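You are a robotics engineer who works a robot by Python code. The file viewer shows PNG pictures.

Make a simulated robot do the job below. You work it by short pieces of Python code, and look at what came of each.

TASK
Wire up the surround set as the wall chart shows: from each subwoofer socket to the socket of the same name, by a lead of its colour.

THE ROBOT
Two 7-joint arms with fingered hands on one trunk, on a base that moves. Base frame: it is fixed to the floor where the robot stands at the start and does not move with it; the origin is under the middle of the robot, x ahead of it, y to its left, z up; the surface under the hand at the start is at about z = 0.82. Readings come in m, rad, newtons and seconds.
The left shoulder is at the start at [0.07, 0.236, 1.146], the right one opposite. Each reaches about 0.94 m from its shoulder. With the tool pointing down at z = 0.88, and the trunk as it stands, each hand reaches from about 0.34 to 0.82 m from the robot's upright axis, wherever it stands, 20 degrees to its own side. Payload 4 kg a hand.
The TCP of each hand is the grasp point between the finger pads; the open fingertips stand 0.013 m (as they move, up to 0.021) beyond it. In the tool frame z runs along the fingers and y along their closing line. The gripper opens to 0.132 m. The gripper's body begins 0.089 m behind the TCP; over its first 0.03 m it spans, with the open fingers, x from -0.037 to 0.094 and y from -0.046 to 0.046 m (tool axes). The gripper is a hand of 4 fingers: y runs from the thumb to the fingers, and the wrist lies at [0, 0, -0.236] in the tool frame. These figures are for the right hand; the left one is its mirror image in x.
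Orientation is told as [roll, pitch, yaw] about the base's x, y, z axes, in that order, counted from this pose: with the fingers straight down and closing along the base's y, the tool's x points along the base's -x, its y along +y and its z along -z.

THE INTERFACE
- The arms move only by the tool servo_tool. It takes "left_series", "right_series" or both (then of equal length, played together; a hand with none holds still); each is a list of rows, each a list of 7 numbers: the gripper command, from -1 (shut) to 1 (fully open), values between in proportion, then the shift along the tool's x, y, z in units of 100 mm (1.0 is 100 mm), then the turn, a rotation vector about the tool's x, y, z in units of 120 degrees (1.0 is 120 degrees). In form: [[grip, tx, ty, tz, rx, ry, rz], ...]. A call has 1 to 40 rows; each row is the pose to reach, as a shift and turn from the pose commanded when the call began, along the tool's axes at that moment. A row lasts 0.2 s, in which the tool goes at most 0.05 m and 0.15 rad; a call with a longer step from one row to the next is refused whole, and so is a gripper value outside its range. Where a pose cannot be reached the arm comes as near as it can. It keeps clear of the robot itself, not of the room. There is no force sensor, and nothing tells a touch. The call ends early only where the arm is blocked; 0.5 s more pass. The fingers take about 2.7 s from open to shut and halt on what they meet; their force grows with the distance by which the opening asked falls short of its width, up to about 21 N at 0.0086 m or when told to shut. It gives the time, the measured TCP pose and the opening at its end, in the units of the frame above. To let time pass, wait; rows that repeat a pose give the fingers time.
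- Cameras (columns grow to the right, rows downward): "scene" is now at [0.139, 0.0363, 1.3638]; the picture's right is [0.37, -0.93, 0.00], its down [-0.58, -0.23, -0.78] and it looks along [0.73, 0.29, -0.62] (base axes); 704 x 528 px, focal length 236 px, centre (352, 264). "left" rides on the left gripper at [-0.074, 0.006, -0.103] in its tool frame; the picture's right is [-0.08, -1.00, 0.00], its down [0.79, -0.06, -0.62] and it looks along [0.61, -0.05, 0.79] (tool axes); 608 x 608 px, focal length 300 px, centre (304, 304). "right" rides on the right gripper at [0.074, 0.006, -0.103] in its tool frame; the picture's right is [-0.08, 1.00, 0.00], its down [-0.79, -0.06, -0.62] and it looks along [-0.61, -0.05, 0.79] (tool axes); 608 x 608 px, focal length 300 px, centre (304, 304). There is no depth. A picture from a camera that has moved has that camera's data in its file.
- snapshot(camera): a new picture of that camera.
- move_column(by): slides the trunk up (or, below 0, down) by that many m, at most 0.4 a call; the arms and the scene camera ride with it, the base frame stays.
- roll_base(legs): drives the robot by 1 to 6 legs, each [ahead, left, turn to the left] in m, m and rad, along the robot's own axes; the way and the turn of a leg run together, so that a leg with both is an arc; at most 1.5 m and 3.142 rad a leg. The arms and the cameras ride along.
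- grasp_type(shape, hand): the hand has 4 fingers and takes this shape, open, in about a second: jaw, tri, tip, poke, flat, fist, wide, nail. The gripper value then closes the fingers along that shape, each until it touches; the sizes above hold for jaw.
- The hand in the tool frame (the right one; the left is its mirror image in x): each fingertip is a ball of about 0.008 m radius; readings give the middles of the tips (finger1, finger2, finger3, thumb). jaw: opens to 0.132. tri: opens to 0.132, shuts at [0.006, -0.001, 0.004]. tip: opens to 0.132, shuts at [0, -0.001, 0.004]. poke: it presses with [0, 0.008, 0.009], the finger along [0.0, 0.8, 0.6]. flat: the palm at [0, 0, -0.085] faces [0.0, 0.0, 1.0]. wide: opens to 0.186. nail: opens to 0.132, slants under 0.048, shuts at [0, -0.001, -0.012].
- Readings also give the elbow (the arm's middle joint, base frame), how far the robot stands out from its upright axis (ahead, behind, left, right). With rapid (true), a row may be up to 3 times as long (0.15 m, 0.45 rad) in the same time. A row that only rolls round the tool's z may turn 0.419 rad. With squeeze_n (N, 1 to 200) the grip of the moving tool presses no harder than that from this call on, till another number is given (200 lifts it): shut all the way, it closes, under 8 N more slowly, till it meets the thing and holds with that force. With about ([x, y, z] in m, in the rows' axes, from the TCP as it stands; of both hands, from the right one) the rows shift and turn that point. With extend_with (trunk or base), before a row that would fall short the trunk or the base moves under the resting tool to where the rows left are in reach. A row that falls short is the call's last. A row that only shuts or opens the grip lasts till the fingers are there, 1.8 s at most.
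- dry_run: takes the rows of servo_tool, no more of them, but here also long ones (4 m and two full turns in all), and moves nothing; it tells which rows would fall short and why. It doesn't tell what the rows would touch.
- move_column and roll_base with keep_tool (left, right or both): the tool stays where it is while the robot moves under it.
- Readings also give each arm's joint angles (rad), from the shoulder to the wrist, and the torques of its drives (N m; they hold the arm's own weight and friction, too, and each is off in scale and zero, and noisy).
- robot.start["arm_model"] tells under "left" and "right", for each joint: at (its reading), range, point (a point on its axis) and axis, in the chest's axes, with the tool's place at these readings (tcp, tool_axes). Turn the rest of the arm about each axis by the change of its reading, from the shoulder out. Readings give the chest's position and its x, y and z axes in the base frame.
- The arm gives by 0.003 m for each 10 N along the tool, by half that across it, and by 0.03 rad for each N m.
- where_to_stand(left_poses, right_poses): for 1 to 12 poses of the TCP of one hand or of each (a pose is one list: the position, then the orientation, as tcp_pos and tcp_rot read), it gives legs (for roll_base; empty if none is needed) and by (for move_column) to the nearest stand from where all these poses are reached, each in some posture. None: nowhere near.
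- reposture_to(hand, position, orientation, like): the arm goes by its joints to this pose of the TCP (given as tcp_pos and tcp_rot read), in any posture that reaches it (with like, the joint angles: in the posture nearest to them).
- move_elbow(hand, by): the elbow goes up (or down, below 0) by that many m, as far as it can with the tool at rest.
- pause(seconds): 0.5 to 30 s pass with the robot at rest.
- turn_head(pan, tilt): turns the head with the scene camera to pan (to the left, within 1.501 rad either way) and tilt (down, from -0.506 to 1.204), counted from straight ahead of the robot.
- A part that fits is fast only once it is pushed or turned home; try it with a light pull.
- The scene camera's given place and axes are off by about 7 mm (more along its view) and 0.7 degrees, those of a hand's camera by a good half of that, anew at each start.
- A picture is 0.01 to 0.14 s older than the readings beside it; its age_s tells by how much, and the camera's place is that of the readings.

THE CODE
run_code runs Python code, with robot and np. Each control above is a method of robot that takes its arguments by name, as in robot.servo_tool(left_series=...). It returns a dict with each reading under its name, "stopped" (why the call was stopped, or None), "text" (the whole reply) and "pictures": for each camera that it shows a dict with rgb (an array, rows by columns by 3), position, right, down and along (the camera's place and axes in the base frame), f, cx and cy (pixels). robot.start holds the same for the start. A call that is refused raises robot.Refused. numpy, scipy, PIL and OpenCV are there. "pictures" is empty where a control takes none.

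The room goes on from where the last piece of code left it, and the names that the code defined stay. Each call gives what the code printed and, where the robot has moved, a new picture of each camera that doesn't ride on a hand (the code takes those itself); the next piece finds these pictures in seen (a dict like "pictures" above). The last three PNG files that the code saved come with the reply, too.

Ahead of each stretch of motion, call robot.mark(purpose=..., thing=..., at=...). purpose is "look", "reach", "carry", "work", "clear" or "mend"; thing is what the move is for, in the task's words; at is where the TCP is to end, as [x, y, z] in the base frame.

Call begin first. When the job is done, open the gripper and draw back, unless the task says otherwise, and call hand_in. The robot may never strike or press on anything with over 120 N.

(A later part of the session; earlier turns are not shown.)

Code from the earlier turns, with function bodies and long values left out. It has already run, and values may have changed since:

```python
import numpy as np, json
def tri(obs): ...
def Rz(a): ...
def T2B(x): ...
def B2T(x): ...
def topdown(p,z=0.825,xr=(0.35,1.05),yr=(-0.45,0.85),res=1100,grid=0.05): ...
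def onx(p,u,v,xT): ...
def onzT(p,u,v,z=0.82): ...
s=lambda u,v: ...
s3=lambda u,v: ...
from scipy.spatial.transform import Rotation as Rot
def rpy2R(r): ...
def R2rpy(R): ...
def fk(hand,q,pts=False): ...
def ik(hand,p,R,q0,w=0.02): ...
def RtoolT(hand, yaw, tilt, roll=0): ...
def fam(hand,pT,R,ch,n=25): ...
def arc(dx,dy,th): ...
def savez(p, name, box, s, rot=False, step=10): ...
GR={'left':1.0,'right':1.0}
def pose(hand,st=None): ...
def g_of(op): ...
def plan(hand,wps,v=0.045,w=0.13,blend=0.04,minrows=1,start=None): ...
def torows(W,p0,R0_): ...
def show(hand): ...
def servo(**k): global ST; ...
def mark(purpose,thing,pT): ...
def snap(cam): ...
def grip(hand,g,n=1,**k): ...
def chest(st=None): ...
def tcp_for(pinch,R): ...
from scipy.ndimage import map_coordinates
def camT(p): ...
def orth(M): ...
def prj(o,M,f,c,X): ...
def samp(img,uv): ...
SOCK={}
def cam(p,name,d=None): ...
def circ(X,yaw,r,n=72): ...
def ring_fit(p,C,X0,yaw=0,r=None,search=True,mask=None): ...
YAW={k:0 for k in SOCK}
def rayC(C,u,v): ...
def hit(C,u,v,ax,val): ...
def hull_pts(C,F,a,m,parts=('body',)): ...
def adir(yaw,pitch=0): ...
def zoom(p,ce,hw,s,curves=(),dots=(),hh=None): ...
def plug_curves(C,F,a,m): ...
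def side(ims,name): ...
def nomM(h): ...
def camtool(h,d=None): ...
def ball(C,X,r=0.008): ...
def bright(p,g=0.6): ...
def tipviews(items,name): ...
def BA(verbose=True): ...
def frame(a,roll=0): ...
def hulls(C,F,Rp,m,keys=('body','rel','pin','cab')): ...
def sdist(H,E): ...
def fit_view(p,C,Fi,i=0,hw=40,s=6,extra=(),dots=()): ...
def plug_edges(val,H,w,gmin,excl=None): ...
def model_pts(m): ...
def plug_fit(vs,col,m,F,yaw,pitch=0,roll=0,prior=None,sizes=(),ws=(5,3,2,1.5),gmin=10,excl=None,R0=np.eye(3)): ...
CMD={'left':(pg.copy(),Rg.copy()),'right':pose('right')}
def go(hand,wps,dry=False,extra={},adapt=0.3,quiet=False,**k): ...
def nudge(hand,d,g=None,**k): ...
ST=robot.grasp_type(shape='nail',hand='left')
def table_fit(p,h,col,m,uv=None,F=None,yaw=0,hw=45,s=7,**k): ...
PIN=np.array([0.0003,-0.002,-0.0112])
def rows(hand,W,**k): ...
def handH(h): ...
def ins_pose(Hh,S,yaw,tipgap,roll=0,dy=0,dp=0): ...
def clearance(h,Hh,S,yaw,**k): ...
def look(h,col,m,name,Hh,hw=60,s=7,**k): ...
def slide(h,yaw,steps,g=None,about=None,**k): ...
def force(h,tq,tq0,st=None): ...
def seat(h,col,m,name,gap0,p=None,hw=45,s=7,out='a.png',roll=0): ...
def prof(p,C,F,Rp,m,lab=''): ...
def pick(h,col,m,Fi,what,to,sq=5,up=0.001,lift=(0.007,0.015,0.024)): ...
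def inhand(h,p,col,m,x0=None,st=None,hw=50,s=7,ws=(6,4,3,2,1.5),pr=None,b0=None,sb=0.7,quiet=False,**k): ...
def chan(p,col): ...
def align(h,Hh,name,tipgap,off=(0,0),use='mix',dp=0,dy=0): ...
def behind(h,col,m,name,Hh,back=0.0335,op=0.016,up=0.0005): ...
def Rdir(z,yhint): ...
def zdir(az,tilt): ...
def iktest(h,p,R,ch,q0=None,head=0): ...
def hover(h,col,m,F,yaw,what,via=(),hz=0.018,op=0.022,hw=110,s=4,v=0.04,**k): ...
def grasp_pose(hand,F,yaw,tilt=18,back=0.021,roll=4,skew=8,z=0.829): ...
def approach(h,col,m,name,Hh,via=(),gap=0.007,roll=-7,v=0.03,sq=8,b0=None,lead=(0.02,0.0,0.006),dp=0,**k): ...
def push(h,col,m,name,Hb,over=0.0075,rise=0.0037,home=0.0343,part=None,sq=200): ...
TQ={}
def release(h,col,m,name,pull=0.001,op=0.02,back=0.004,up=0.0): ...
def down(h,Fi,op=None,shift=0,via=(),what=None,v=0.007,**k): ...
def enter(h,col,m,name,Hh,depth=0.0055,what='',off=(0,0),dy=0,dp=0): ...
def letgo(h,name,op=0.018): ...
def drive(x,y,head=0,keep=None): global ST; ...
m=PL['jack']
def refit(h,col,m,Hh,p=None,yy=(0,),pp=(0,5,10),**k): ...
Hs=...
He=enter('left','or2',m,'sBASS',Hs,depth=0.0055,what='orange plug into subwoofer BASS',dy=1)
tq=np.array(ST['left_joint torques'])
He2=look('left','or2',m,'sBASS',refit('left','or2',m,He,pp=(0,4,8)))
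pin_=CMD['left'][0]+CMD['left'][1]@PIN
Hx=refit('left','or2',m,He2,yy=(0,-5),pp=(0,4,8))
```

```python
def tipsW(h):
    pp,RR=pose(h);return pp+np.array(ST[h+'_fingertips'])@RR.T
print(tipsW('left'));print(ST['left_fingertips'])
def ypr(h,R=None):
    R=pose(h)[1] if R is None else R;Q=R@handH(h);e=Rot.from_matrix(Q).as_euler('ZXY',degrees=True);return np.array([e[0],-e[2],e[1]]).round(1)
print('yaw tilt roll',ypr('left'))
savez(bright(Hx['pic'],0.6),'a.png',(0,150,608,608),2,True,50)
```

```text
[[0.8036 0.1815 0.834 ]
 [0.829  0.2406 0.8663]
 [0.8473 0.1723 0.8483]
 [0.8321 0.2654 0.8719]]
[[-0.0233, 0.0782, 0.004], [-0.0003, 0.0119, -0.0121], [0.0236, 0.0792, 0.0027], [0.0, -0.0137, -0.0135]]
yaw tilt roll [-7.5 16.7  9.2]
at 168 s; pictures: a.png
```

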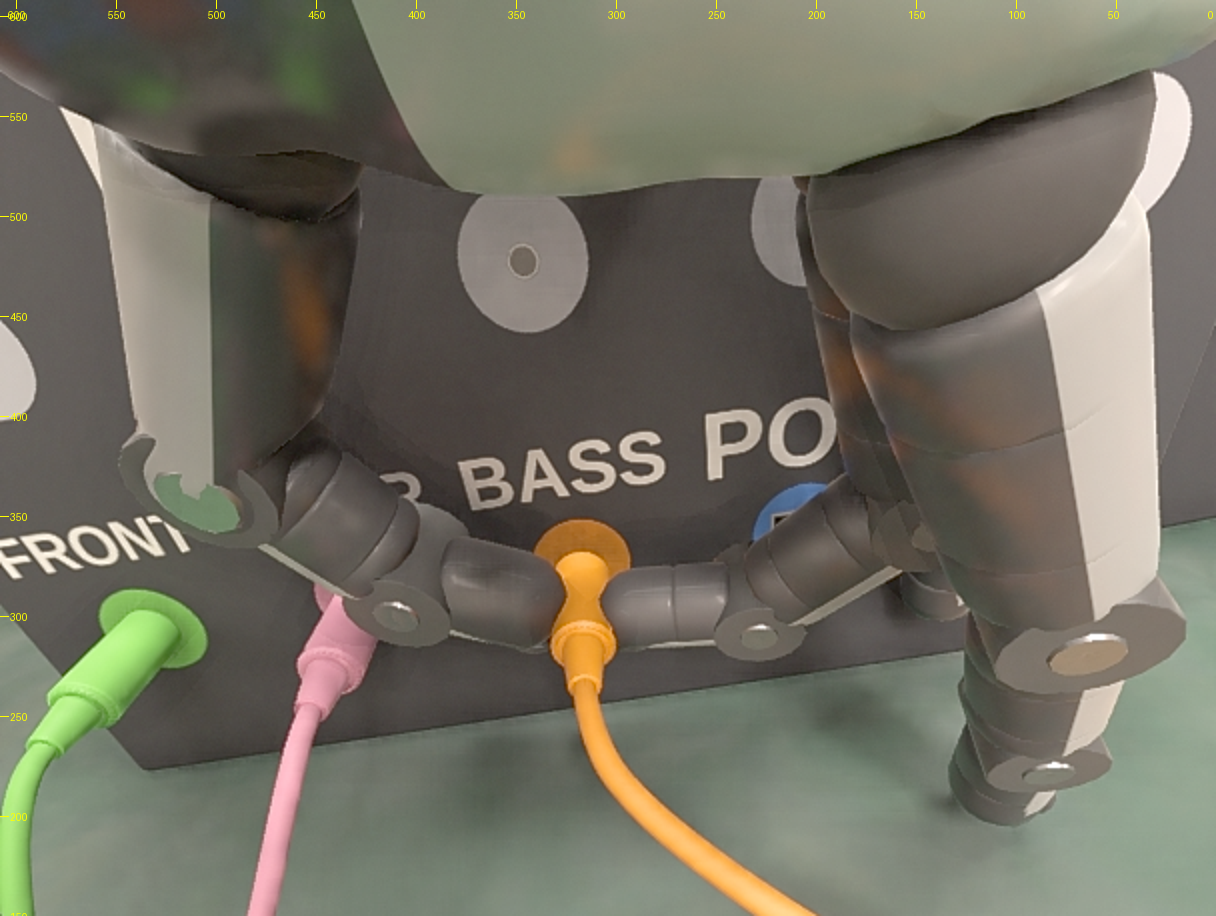

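```python
def behind2(h,col,m,name,F,ax,R=None,back=0.0345,op=0.014,up=0.001,relax=0.0):
    """open, bring the tips behind the body (plug front F, axis ax as measured), hand turned to R; measure again"""
    a=adir(YAW[name]);H=handH(h);p,R0=CMD[h];R=R0 if R is None else R;g=g_of(op);pin=np.array([0,-0.001,-0.0117])
    q=F-ax*back+[0,0,up]-R@pin;p0=p-a*(relax+0.0005)
    rv=Rot.from_matrix(R@R0.T).as_rotvec();n=max(3,int(np.ceil(np.linalg.norm(rv)/0.06)))
    W=([(p0,R0,GR[h])] if relax>0.002 else [])+[(p0,R0,g)]+[(p0+(q-p0)*t,Rot.from_rotvec(rv*t).as_matrix()@R0,g) for t in np.linspace(0,1,n+1)[1:]]
    rows(h,W)
    pw,Rw=pose(h);ah=H.T@Rw.T@ax;Fh=H.T@Rw.T@(F-pw)
    Rh=H.T@Rw.T@frame(ax);rl=np.degrees(np.arctan2((frame(ah).T@Rh)[2,1],(frame(ah).T@Rh)[1,1])) if 'w' in m else 0
    x0=np.r_[Fh*1000,np.degrees(np.arctan2(ah[1],ah[0])),np.degrees(np.arcsin(ah[2])),rl]
    Hn=look(h,col,m,name,dict(x=x0),ws=(8,6,4,3,2,1.5))
    T=Hn['pw']+np.array(ST[h+'_fingertips'])[[1,3]]@Hn['Rw'].T;Hn['mid']=T.mean(0);ax=Hn['Rp'][:,0]
    Hn['tail']=Hn['Fw']+ax*((Hn['mid']-Hn['Fw'])@ax)
    print('tips rel. socket',(frame(a).T@(Hn['mid']-Hn['X'])*1000).round(1),'tail rel. socket',(frame(a).T@(Hn['tail']-Hn['X'])*1000).round(1),'gap %.1f'%((Hn['X']-Hn['Fw'])@a*1000))
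    return Hn
Hb=behind2('left','or2',m,'sBASS',SOCK['sBASS']-[0.0046,0,0],adir(0),R=RtoolT('left',-4,17,7),relax=0.005)
```

```text
t 170.1 err [ 0.1 -1.2 -1. ] [-0.3   0.17 -0.19] open 0.0145 [ 0.0001  0.0145 -0.0111  0.0002 -0.0173 -0.0137] tq [24.1  -2.98  7.24 -3.22  0.4  -0.25  0.04]
inhand [ 33.7   3.5   0.7   5.8 -16.1   0. ] b 35.4 tips off [1.3 1.9] 128 131 sd [0.37 0.06 0.31 0.12 0.42]
ring [0.8523 0.2522 0.8653] share 0.75 | tip->hole by size [-8.8 -0.1 -0.2] by plane [-10.   -0.2   0.3] plug yaw/pitch [1.3 1.4]
tips rel. socket [-39.7   0.1   1.1] tail rel. socket [-39.6  -1.   -0.9] gap 4.2
at 170 s; pictures: scene, a.png
```

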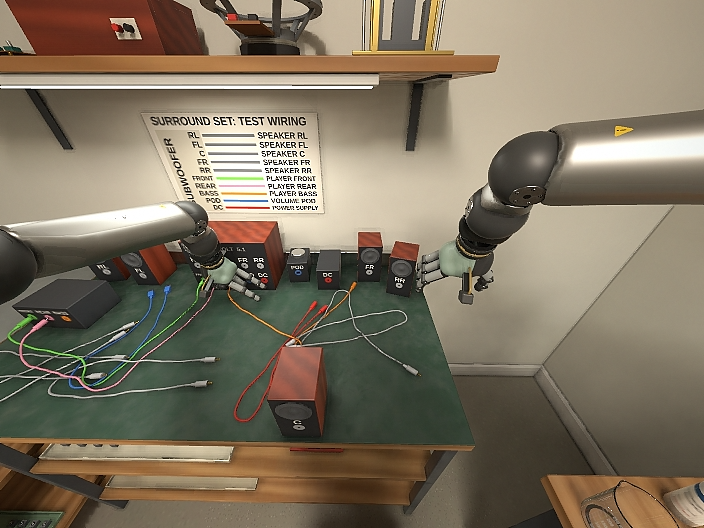

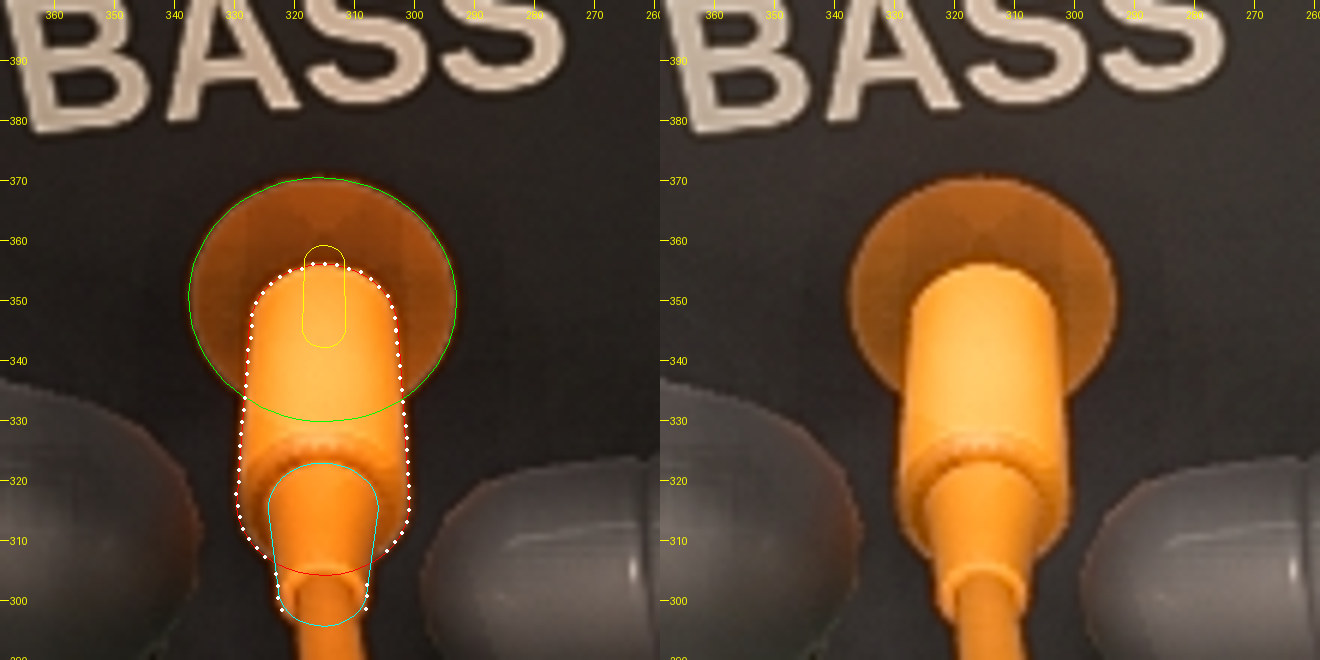

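```python
mark('work','press orange plug home in subwoofer BASS',CMD['left'][0]+[0.008,0,0.002])
Sp=push('left','or2',m,'sBASS',Hb,over=0.007)
```

```text
t 172.5 err [-5.7 -1.  -1.6] [-0.1   0.5   0.03] open 0.0009 [ 0.      0.0067 -0.0115  0.0005 -0.0097 -0.0135] tq [29.58 -4.46 10.7  -6.53  4.49 -1.93  0.07]
  force [15.1  0.   1.7]
gap -1.3 mm yaw/pitch [-1.7 -0.1] 61 64 ring moved [1.2 0.3 0.2] share 0.68 tips [-32.6   0.7   1.4]
at 173 s; pictures: scene, b.png
```

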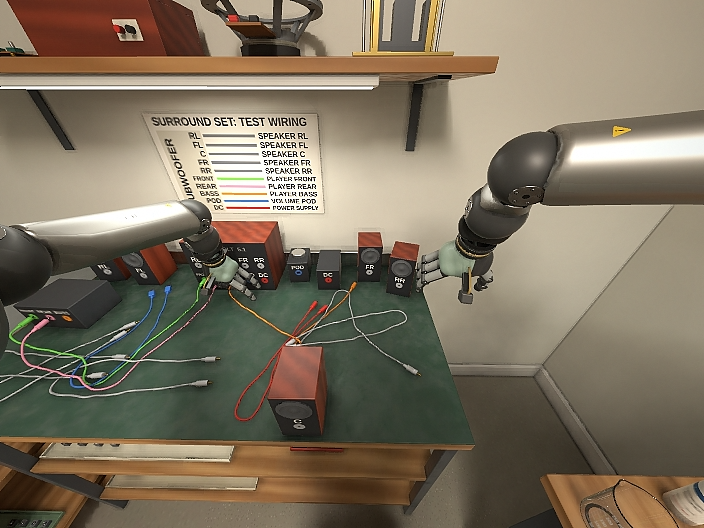

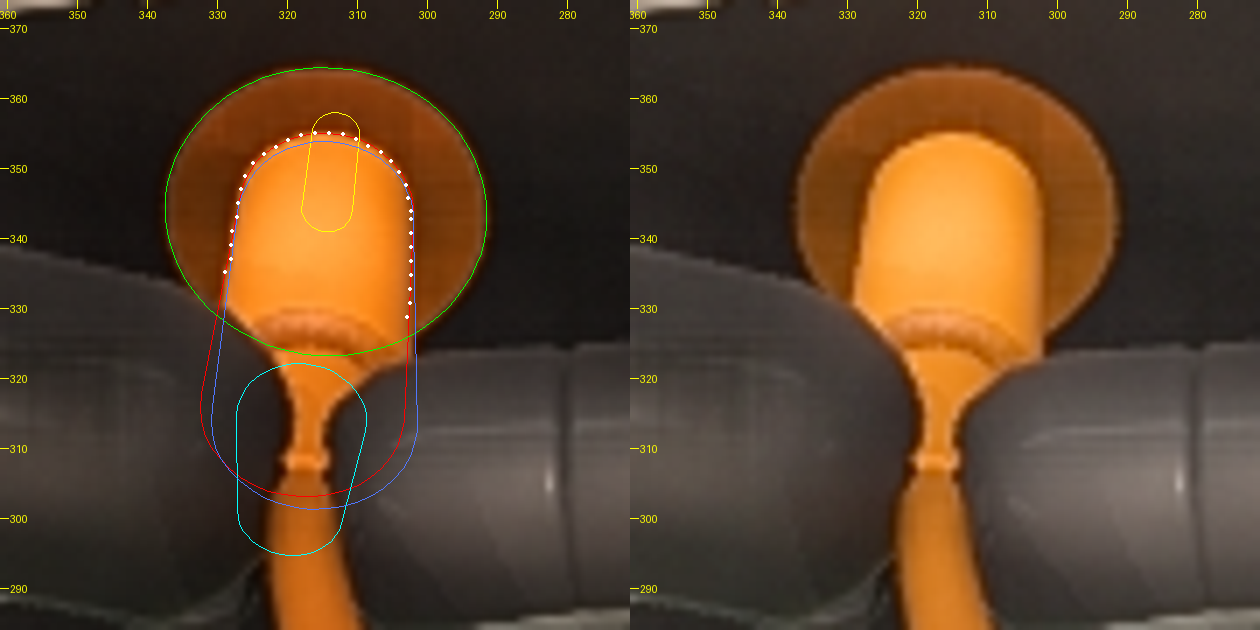

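```python
Sr=release('left','or2',m,'sBASS')
ps=snap('scene');savez(ps,'a.png',(220,260,450,440),6,False,20)
```

```text
t 173.4 err [-0.9 -1.3 -2. ] [-0.23  0.22 -0.17] open 0.0007 [ 0.      0.0067 -0.0115  0.0009 -0.0092 -0.0126] tq [25.78 -2.81  8.66 -3.75  1.15 -0.34 -0.02]
  pull force [ 1.7 -0.9  2.1]
t 174.8 err [ 0.7 -1.6 -1.5] [-0.12  0.27 -0.08] open 0.0198 [-0.0002  0.0184 -0.0109 -0.0003 -0.0195 -0.0123] tq [23.79 -2.6   7.61 -3.42  0.45 -0.14 -0.02]
gap -1.1 mm yaw/pitch [ 1.  -0.2] 121 122 ring moved [-0.3  0.1 -0.4] share 0.74 tips [-38.9  -1.4   1. ]
at 175 s; pictures: scene, b.png, a.png
```

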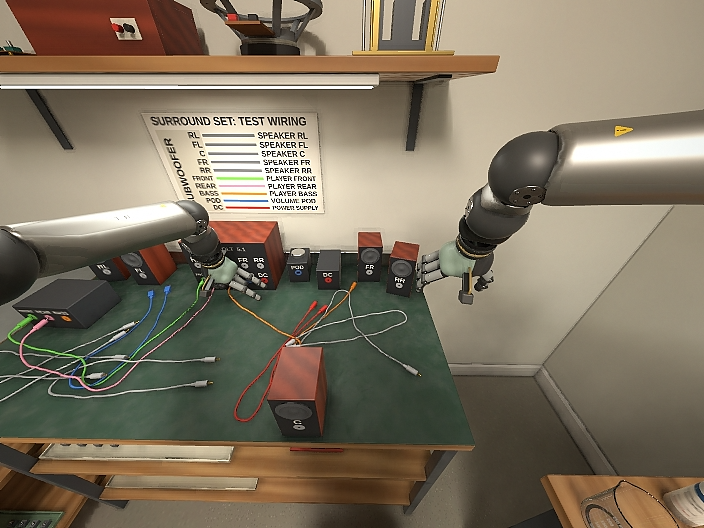

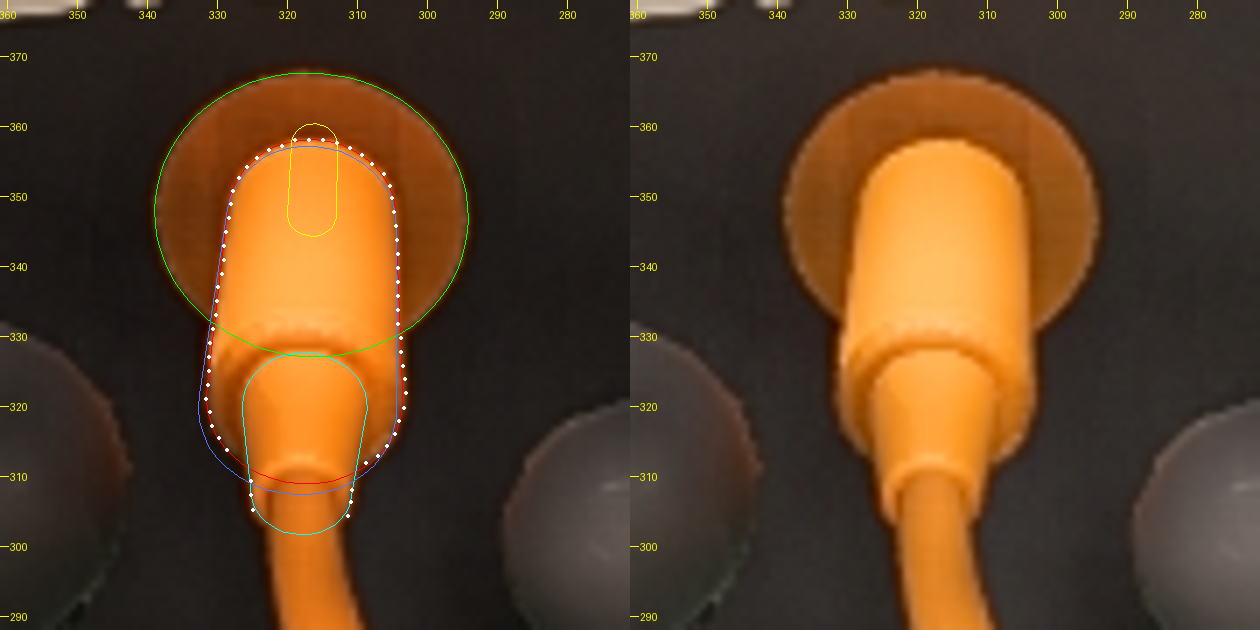

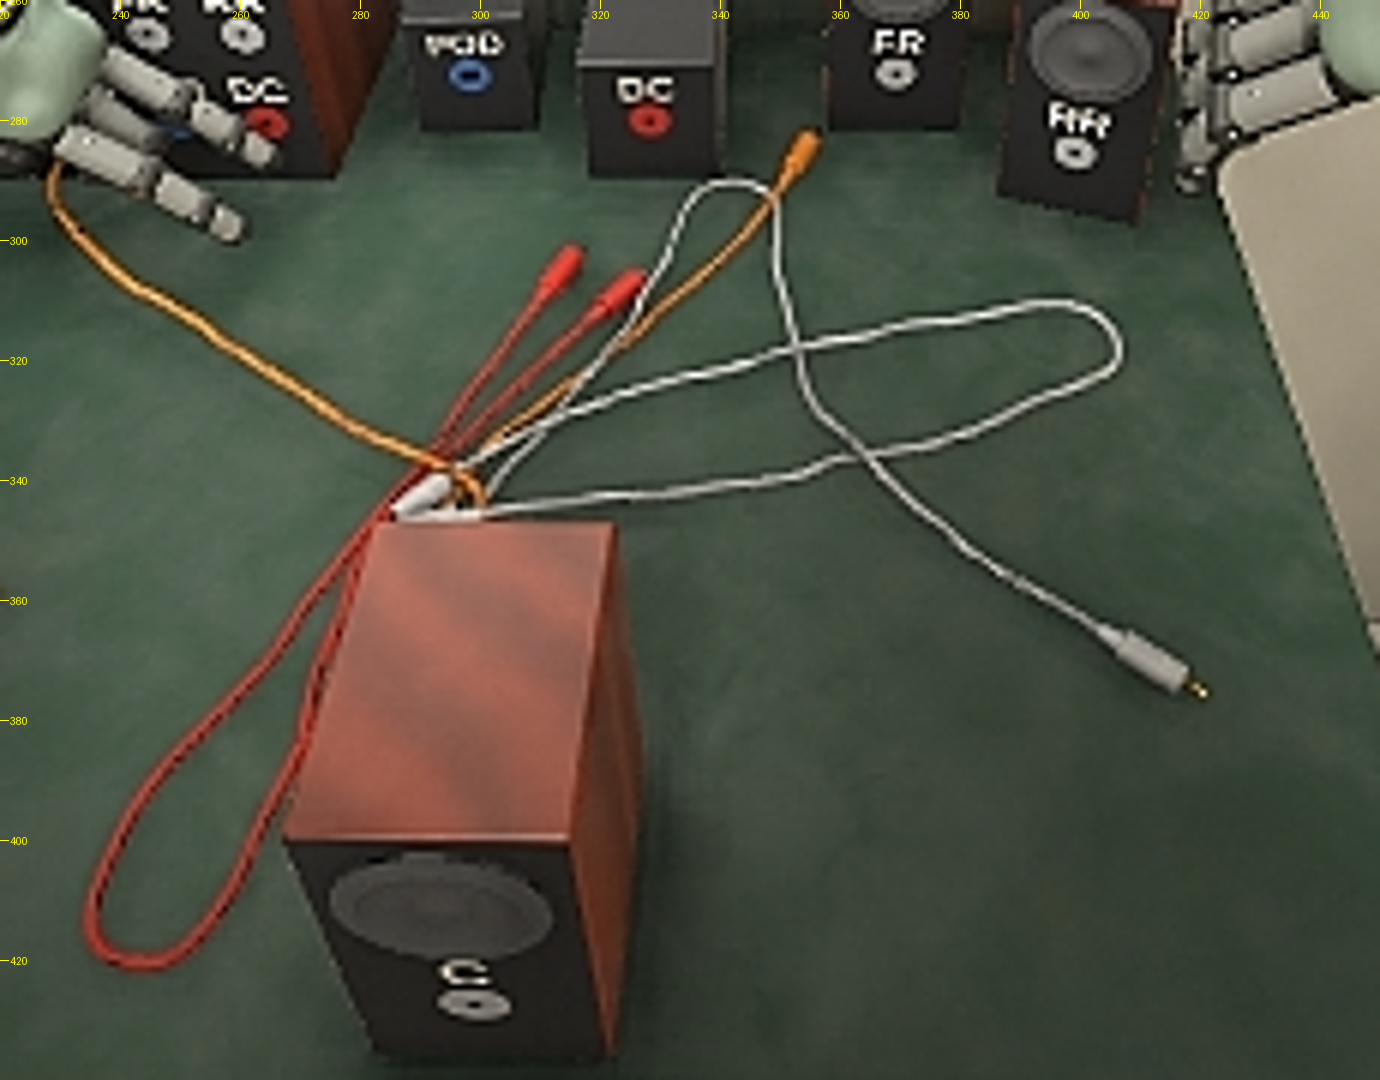

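```python
mark('reach','second orange plug',(0.87,-0.14,0.82))
p0=CMD['left'][0];Rv=RtoolT('left',-12,-2,-4)
go('left',[(p0+[-0.006,0,0.022],None),(p0+[-0.05,-0.05,0.05],RtoolT('left',-6,12,0)),(tcp_for((0.665,0.0,0.915),Rv),Rv)],v=0.04)
p=snap('left');P_h=p;savez(bright(p,0.8),'a.png',(0,0,608,400),2.4,True,50)
```

```text
left t 177.8 p [ 0.6661 -0.0016  0.9042] open 0.0198 q [ 2.03  0.42 -2.07  1.56 -1.23  0.49  0.9 ] elb [0.46 0.21 1.28] stopped None
  err [2.3 1.  0.2] [-0.32  0.2   0.08] tq [21.78 -1.21  7.74 -3.99  0.02  0.2  -0.03]
at 178 s; pictures: scene, a.png
```

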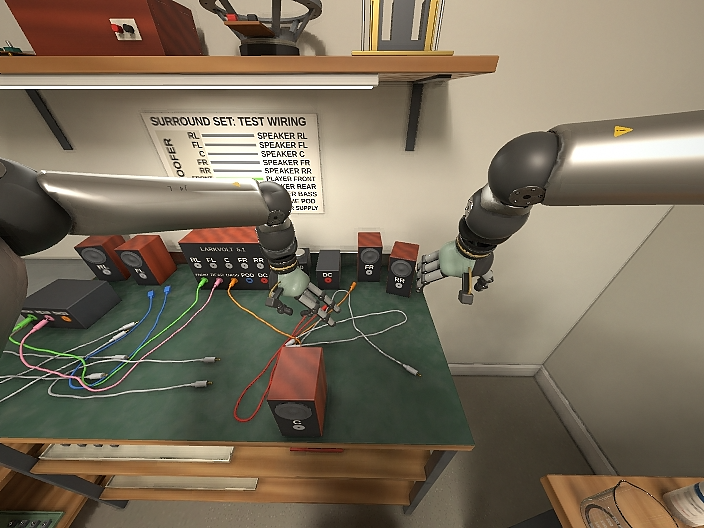

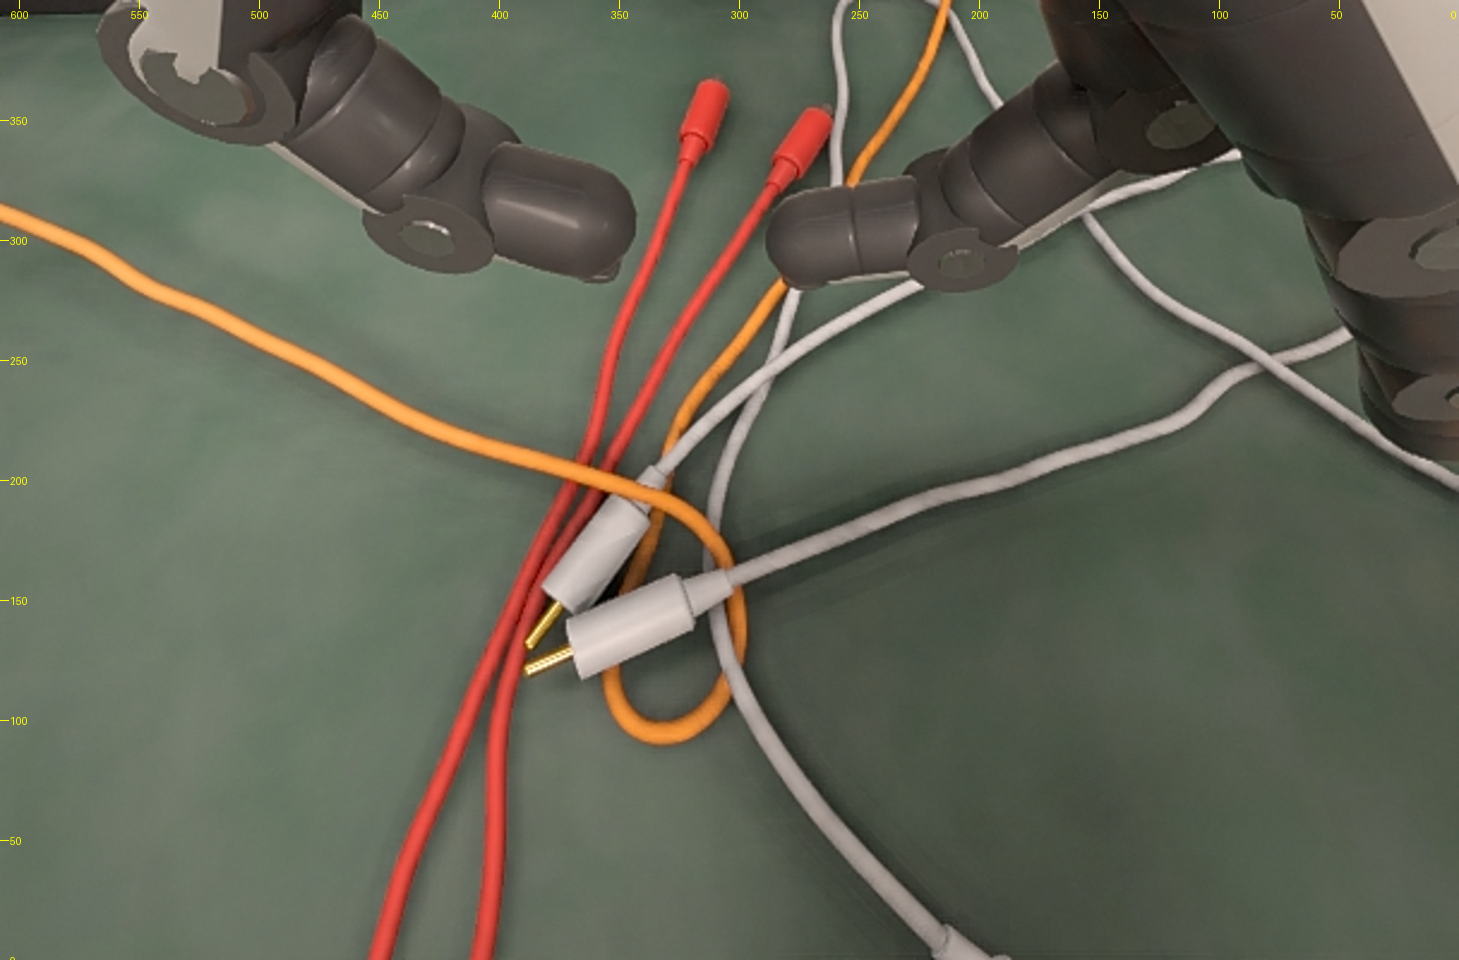

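```python
C=cam(P_h,'left')
def px(x,y,s=2.4,box=(0,0,608,400)): return (box[2]-x/s,box[3]-y/s)
cordpx=[px(*q) for q in [(300,365),(380,408),(450,438),(520,457),(590,474),(650,494),(700,520)]]
for q in cordpx: print(np.round(q),hit(C,*q,2,0.828))
for q in [(610,370),(590,450),(560,515),(510,620)]: print('red',hit(C,*px(*q),2,0.8225))
# grey plug model from the one on top
A=hit(C,*px(575,650),2,0.831);B=hit(C,*px(685,600),2,0.831);print(A,B,np.linalg.norm(A-B))
Pc=hit(C,*px(515,456),2,0.828);print(Pc)
Rg=RtoolT('left',-108,12,-8);pg=tcp_for((Pc[0],Pc[1],0.829),Rg)
go('left',[(pg+[0,0.004,0.028],Rg,g_of(0.018))],dry=True)
mark('mend','orange cord looped round two grey leads',pg)
go('left',[(pg+[0,0.004,0.06],RtoolT('left',-80,8,-7),g_of(0.018)),(pg+[0,0.004,0.026],Rg)],v=0.03,w=0.145)
p=snap('left');savez(bright(p,0.8),'a.png',(0,0,608,608),1.7,True,50)
```

```text
[483. 248.] [0.6929 0.0986 0.828 ]
[450. 230.] [0.6787 0.0769 0.828 ]
[420. 218.] [0.6688 0.0589 0.828 ]
[391. 210.] [0.662  0.0416 0.828 ]
[362. 202.] [0.6559 0.0246 0.828 ]
[337. 194.] [0.6493 0.0103 0.828 ]
[316. 183.] [ 0.6418 -0.0011  0.828 ]
red [0.6858 0.0188 0.8225]
red [0.6638 0.0249 0.8225]
red [0.6484 0.0325 0.8225]
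red [0.6267 0.0437 0.8225]
[0.6179 0.0285 0.831 ] [0.6246 0.0043 0.831 ] 0.025086971783032177
[0.6624 0.0429 0.828 ]
15 rows: every row is in reach
left t 181.1 p [0.6565 0.0448 0.8438] open 0.0192 q [ 1.94  0.48 -2.22  1.45 -1.12  0.63 -0.92] elb [0.47 0.23 1.24] stopped None
  err [-1.9 -1.2 -0.6] [-0.26 -0.14  0.07] tq [23.35 -2.3   7.24 -3.58 -0.06  0.31  0.03]
at 181 s; pictures: scene, a.png
```

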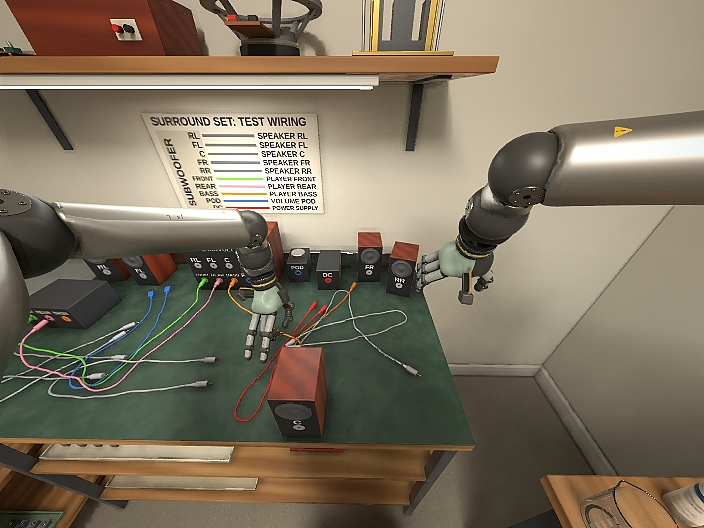

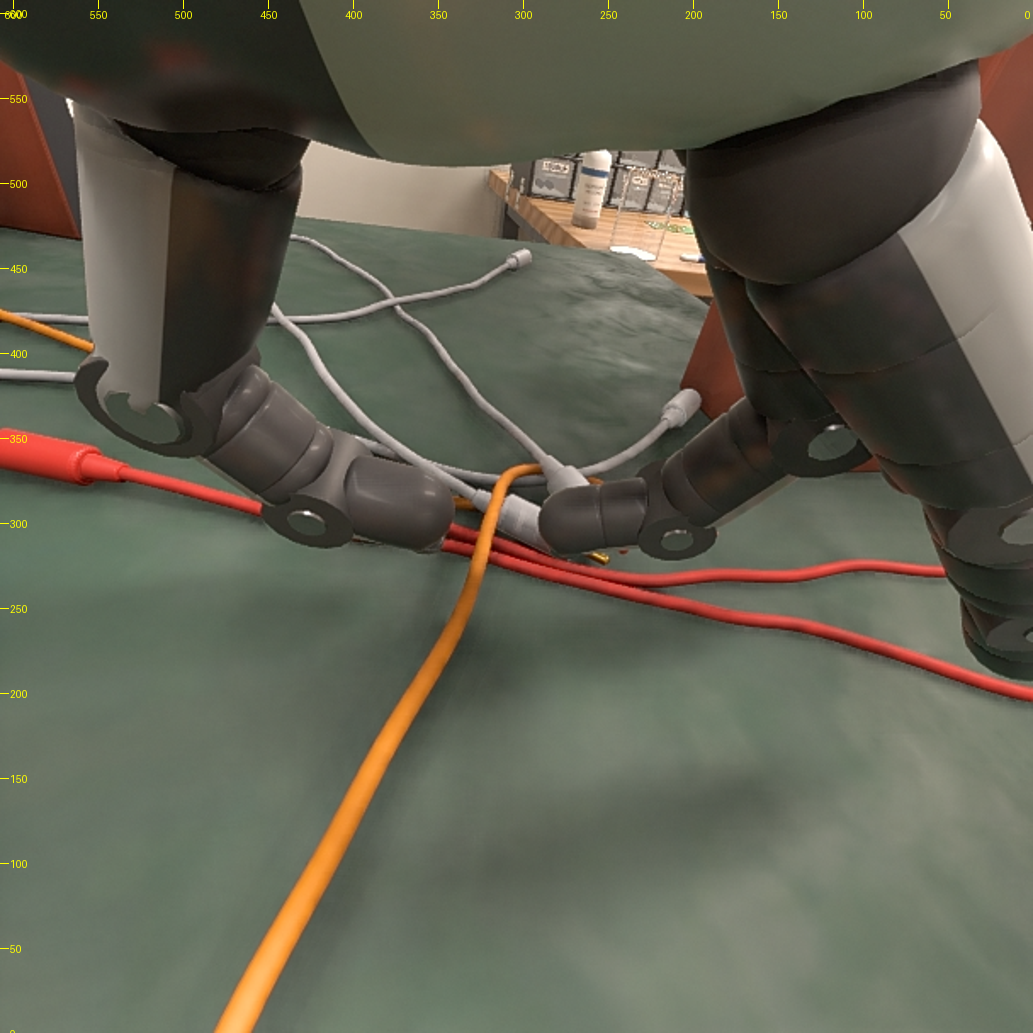

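```python
C1=cam(P_h,'left');C2=cam(p,'left')
def omask(p):
    I=np.asarray(p['rgb']).astype(float);return np.clip((I[...,1]-I[...,2]-25)/30,0,1)*np.clip((I[...,0]-I[...,1]-20)/20,0,1)
M1=omask(P_h);M2=omask(p)
L1=[]
for u in range(335,520,2):
    v0=np.interp(u,[337,362,391,420,450,483,520],[194,202,210,218,230,248,266]);vs=np.arange(int(v0)-9,int(v0)+10);w=M1[vs,u]
    L1.append((u+.5,((vs+.5)*w).sum()/w.sum()))
L2=[]
for v in range(20,318,2):
    u0=np.interp(v,[0,150,235,280,320],[471,387,340,326,313]);us=np.arange(int(u0)-16,int(u0)+17);w=M2[v,us]
    L2.append((((us+.5)*w).sum()/w.sum(),v+.5))
L2=np.array(L2)
for q in L1[::5]:
    zs=np.arange(0.815,0.845,0.0001);X=np.array([hit(C1,*q,2,z) for z in zs]);uv=prj(*C2,X);d=uv[:,0]-np.interp(uv[:,1],L2[:,1],L2[:,0]);i=np.abs(d).argmin()
    print(np.round(q),X[i].round(4),round(d[i],2))
```

```text
[336. 192.] [0.6473 0.0095 0.8298] 0.03
[346. 196.] [0.6491 0.015  0.8346] 0.04
[356. 199.] [0.6507 0.0203 0.8374] -0.01
[366. 202.] [0.6533 0.0258 0.8368] 0.0
[376. 205.] [0.6556 0.0314 0.8368] -0.0
[386. 208.] [0.6578 0.0369 0.837 ] 0.01
[396. 211.] [0.6598 0.0424 0.8374] 0.02
[406. 214.] [0.662  0.0479 0.8378] -0.03
[416. 217.] [0.6638 0.0532 0.8395] -0.01
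[426. 221.] [0.674  0.064  0.8211] -0.0
[436. 225.] [0.6745 0.068  0.8286] 0.0
[446. 230.] [0.6769 0.0731 0.832 ] 0.0
[456. 236.] [0.6805 0.0788 0.8335] -0.01
[466. 242.] [0.685  0.0851 0.8335] 0.0
[476. 247.] [0.6932 0.0951 0.8257] -0.0
[486. 252.] [0.6976 0.1021 0.8252] 0.01
[496. 257.] [0.6976 0.1052 0.8322] 0.0
[506. 262.] [0.6997 0.1099 0.8358] -0.01
[516. 267.] [0.7059 0.1184 0.8329] 0.31
at 181 s; pictures: none, as the robot has not moved
```

```python
def width(p,q,t,ch=(1,0,-1),w=12):
    I=np.asarray(p['rgb']).astype(float)@np.array(ch,float);t=np.array(t,float)/np.linalg.norm(t);n=np.array([-t[1],t[0]]);s=np.arange(-w,w+.01,0.1)
    V=np.mean([map_coordinates(I,[(q+k*t+np.outer(s,n))[:,1]-.5,(q+k*t+np.outer(s,n))[:,0]-.5],order=1) for k in (-2,-1,0,1,2)],0)
    G=np.gradient(np.convolve(V,np.ones(9)/9,'same'));G[:10]=G[-10:]=0;a=G.argmax();b=G.argmin();return q+n*s[a],q+n*s[b]
def ang(C,a,b): return np.arccos(rayC(C,*a)[1]@rayC(C,*b)[1]/np.linalg.norm(rayC(C,*a)[1])/np.linalg.norm(rayC(C,*b)[1]))
for i in range(10,len(L2)-4,8):
    a,b=width(p,L2[i],L2[i+3]-L2[i-3],w=14);X=hit(C2,*L2[i],2,0.822);D=np.linalg.norm(X-C2[0]);print(L2[i].round(),X.round(3),'dia if on table %.2f'%(ang(C2,a,b)*D*1000))
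side([zoom(bright(P_h,0.8),(400,210),90,4),zoom(bright(p,0.7),(340,250),90,4)],'a.png')
```

```text
[451.  40.] [0.706 0.113 0.822] dia if on table 4.68
[442.  56.] [0.704 0.11  0.822] dia if on table 4.70
[433.  72.] [0.702 0.107 0.822] dia if on table 4.64
[424.  88.] [0.7   0.104 0.822] dia if on table 4.58
[415. 104.] [0.697 0.1   0.822] dia if on table 4.57
[406. 120.] [0.695 0.096 0.822] dia if on table 4.56
[398. 136.] [0.692 0.092 0.822] dia if on table 4.52
[390. 152.] [0.69  0.088 0.822] dia if on table 4.54
[381. 168.] [0.687 0.083 0.822] dia if on table 4.56
[372. 184.] [0.683 0.077 0.822] dia if on table 4.52
[362. 200.] [0.679 0.071 0.822] dia if on table 4.47
[353. 216.] [0.674 0.065 0.822] dia if on table 4.41
[343. 232.] [0.67  0.058 0.822] dia if on table 4.39
[335. 248.] [0.665 0.05  0.822] dia if on table 4.28
[329. 264.] [0.66  0.04  0.822] dia if on table 4.09
[325. 280.] [0.656 0.03  0.822] dia if on table 4.49
[321. 296.] [0.652 0.018 0.822] dia if on table 4.35
at 181 s; pictures: a.png
```

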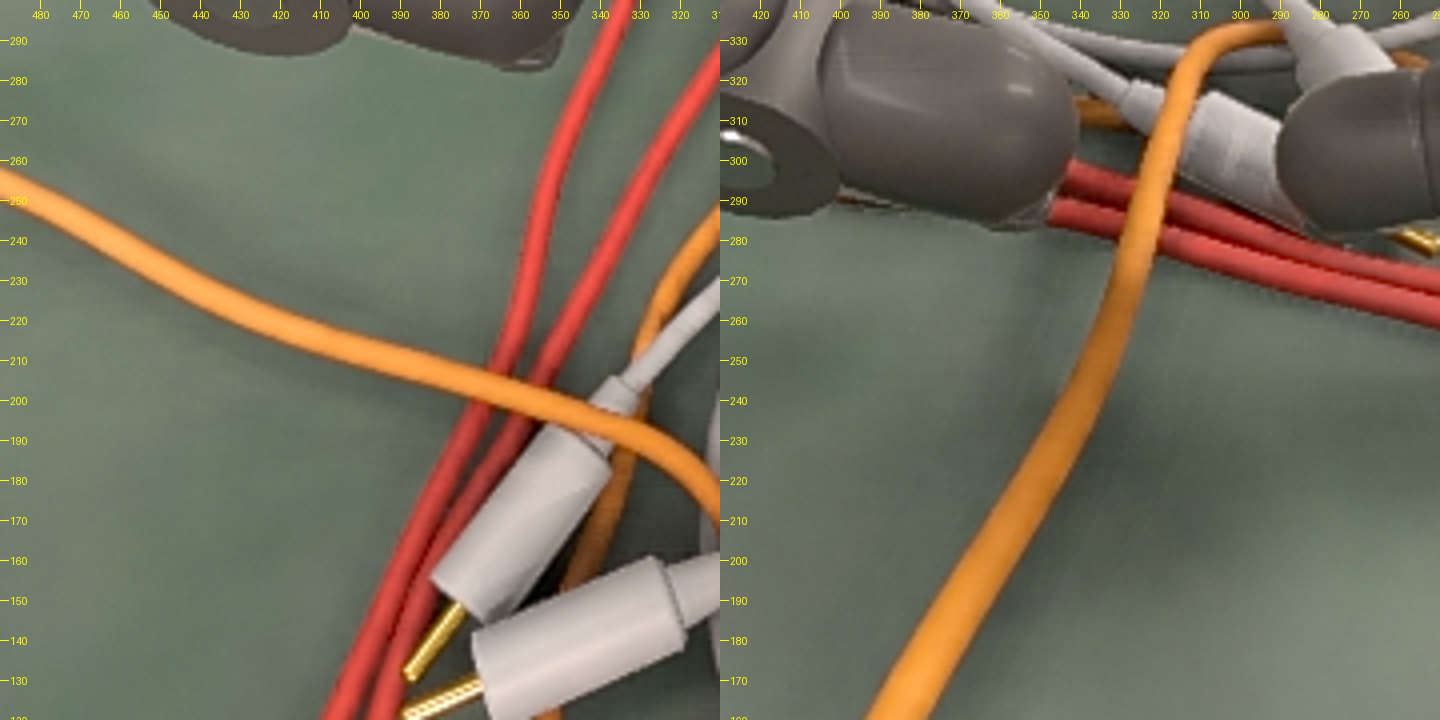

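```python
Cs=cam(ps,'scene');I=np.asarray(ps['rgb']).astype(float)
def trace_v(val,us,vf,w=4):
    o=[]
    for u in us:
        v0=int(vf(u));vs=np.arange(v0-w,v0+w+1);q=val[vs,u];q=np.clip(q-0.5*(q.max()+np.median(np.r_[q[:2],q[-2:]])),0,None);o.append((u+.5,((vs+.5)*q).sum()/q.sum()))
    return np.array(o)
Ls=trace_v(I[...,0],range(255,294),lambda u:np.interp(u,[255,270,283,294],[316,325,333,338]))
def cross(C1,L1,C2,L2):
    for q in L1:
        zs=np.arange(0.812,0.850,0.0001);X=np.array([hit(C1,*q,2,z) for z in zs]);uv=prj(*C2,X);d=uv[:,1]-np.interp(uv[:,0],L2[:,0],L2[:,1]);i=np.abs(d).argmin();print(np.round(q),X[i].round(4),round(d[i],2))
cross(C1,L1[10::8],Cs,Ls)
I1=np.asarray(P_h['rgb']).astype(float)
Lg=trace_v(I1[...,0],range(125,290,25),lambda u:np.interp(u,[120,170,220,300],[228,208,192,162]),w=9)
Lgs=trace_v(I[...,0],range(303,360),lambda u:np.interp(u,[303,320,340,352,360],[345,343,341,339,337]),w=3)
print('grey');cross(C1,Lg,Cs,Lgs)
```

```text
[356. 199.] [0.656  0.0212 0.8199] -0.0
[372. 204.] [0.6555 0.0294 0.8344] -0.0
[388. 209.] [0.6595 0.0386 0.8334] -0.0
[404. 213.] [0.6636 0.048  0.8322] -0.0
[420. 219.] [0.6658 0.056  0.8372] 0.01
[436. 225.] [0.6726 0.0666 0.8331] 0.0
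[452. 234.] [0.6777 0.0754 0.8359] -0.0
[468. 243.] [0.6848 0.0855 0.8356] -0.0
[484. 251.] [0.6906 0.0951 0.8368] -0.0
[500. 259.] [0.6962 0.105  0.8375] 0.0
[516. 267.] [0.7046 0.1172 0.835 ] 0.0
grey
[126. 221.] [ 0.6521 -0.1314  0.8233] -0.01
[150. 213.] [ 0.6479 -0.1099  0.8257] -0.01
[176. 205.] [ 0.6454 -0.0924  0.8236] -0.01
[200. 197.] [ 0.6423 -0.0741  0.824 ] 0.01
[226. 190.] [ 0.639  -0.0555  0.8281] 0.01
[250. 180.] [ 0.6352 -0.0389  0.8287] -0.01
[276. 170.] [ 0.6322 -0.0239  0.8255] 0.0
at 181 s; pictures: none, as the robot has not moved
```

```python
def cmd_err(h,p):
    C=cam(p,h);o,M,f,c=camtool(h);Rw=C[1].T@M;return CMD[h][0]-(C[0]-Rw@o)
e=cmd_err('left',p);pg=tcp_for((0.662,0.045,0.8355),Rg)+e*[1,1,0.5]
go('left',[(pg,Rg)],v=0.008,adapt=0)
rows('left',[(pg,Rg,-1)],squeeze_n=12)
print(tipsW('left'))
p=snap('left');side([zoom(bright(p,0.7),(315,300),60,5),zoom(bright(p,0.7),(304,300),200,2)],'a.png')
```

```text
left t 182.5 p [0.6593 0.0415 0.8263] open 0.0192 q [ 1.91  0.46 -2.22  1.44 -1.1   0.61 -0.92] elb [0.47 0.23 1.24] stopped None
  err [ 0.7 -1.3  1. ] [ 0.03  0.01 -0.15] tq [22.56 -1.5   7.57 -2.84  0.05  0.16  0.12]
t 184.0 err [ 0.8 -1.2  1.2] [ 0.03  0.01 -0.15] open 0.0 [ 0.0002  0.004  -0.0121  0.     -0.0107 -0.0116] tq [22.66 -1.51  7.35 -2.99 -0.03  0.22  0.06]
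[[0.5733 0.0957 0.8464]
 [0.6579 0.0445 0.8388]
 [0.5612 0.0526 0.8548]
 [0.6717 0.0401 0.8362]]
at 184 s; pictures: scene, a.png
```

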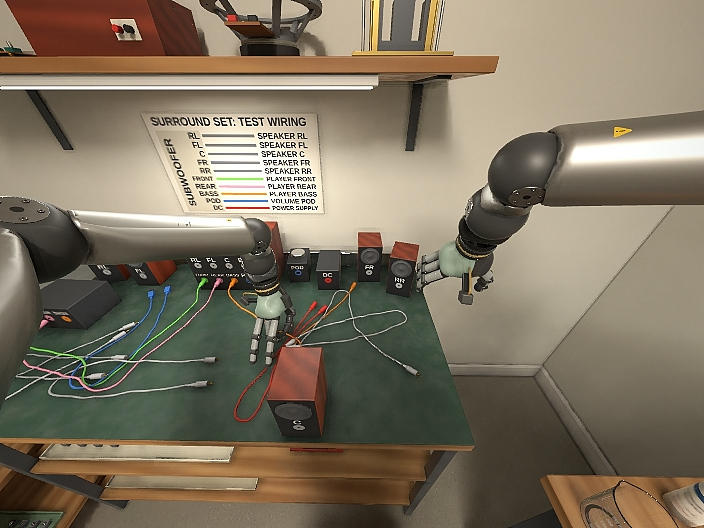

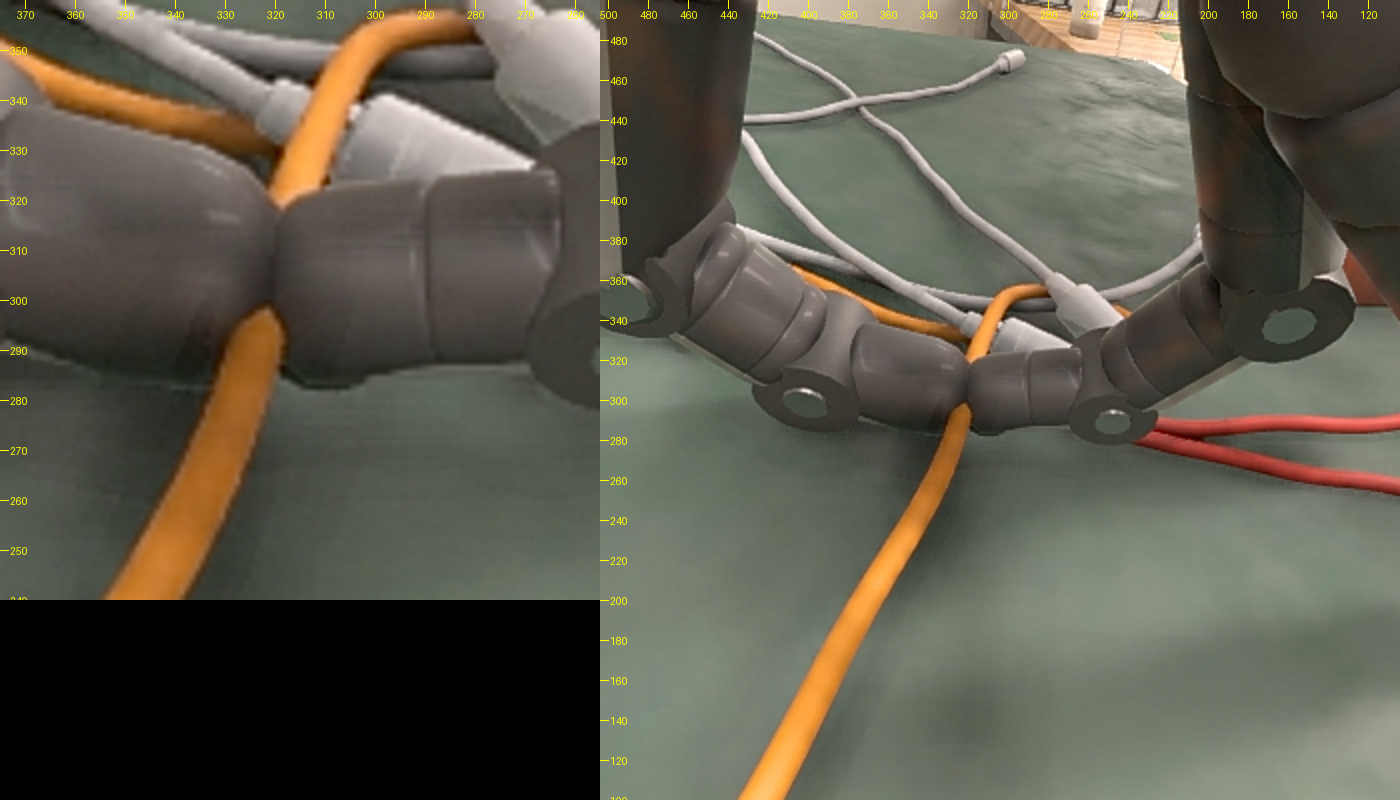

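```python
p0=CMD['left'][0]
mark('mend','draw the orange lead out from under the grey leads',(0.60,0.42,0.87))
go('left',[(p0+[0,0.003,0.03],None),(p0+[-0.01,0.035,0.075],None),(p0+[-0.02,0.12,0.075],None)],v=0.025,blend=0.03)
print(ST['left_fingertips'])
p=snap('left');savez(bright(p,0.8),'a.png',(0,100,608,500),2,True,50)
topdown(snap('scene'),0.825,(0.40,1.0),(-0.40,0.45),1300).save('b.png')
```

```text
left t 186.4 p [0.6384 0.1618 0.9009] open 0.0 q [ 2.12  0.67 -2.33  1.48 -1.27  0.7  -1.17] elb [0.42 0.29 1.28] stopped None
  err [-0.2 -1.   0.6] [ 0.08 -0.01 -0.03] tq [20.95 -4.75  6.94 -4.41 -0.24  0.18 -0.02]
[[-0.0229, 0.0775, 0.0044], [-0.0004, 0.0035, -0.0113], [0.023, 0.0774, 0.0045], [0.0002, -0.0094, -0.0133]]
at 187 s; pictures: scene, a.png, b.png
```

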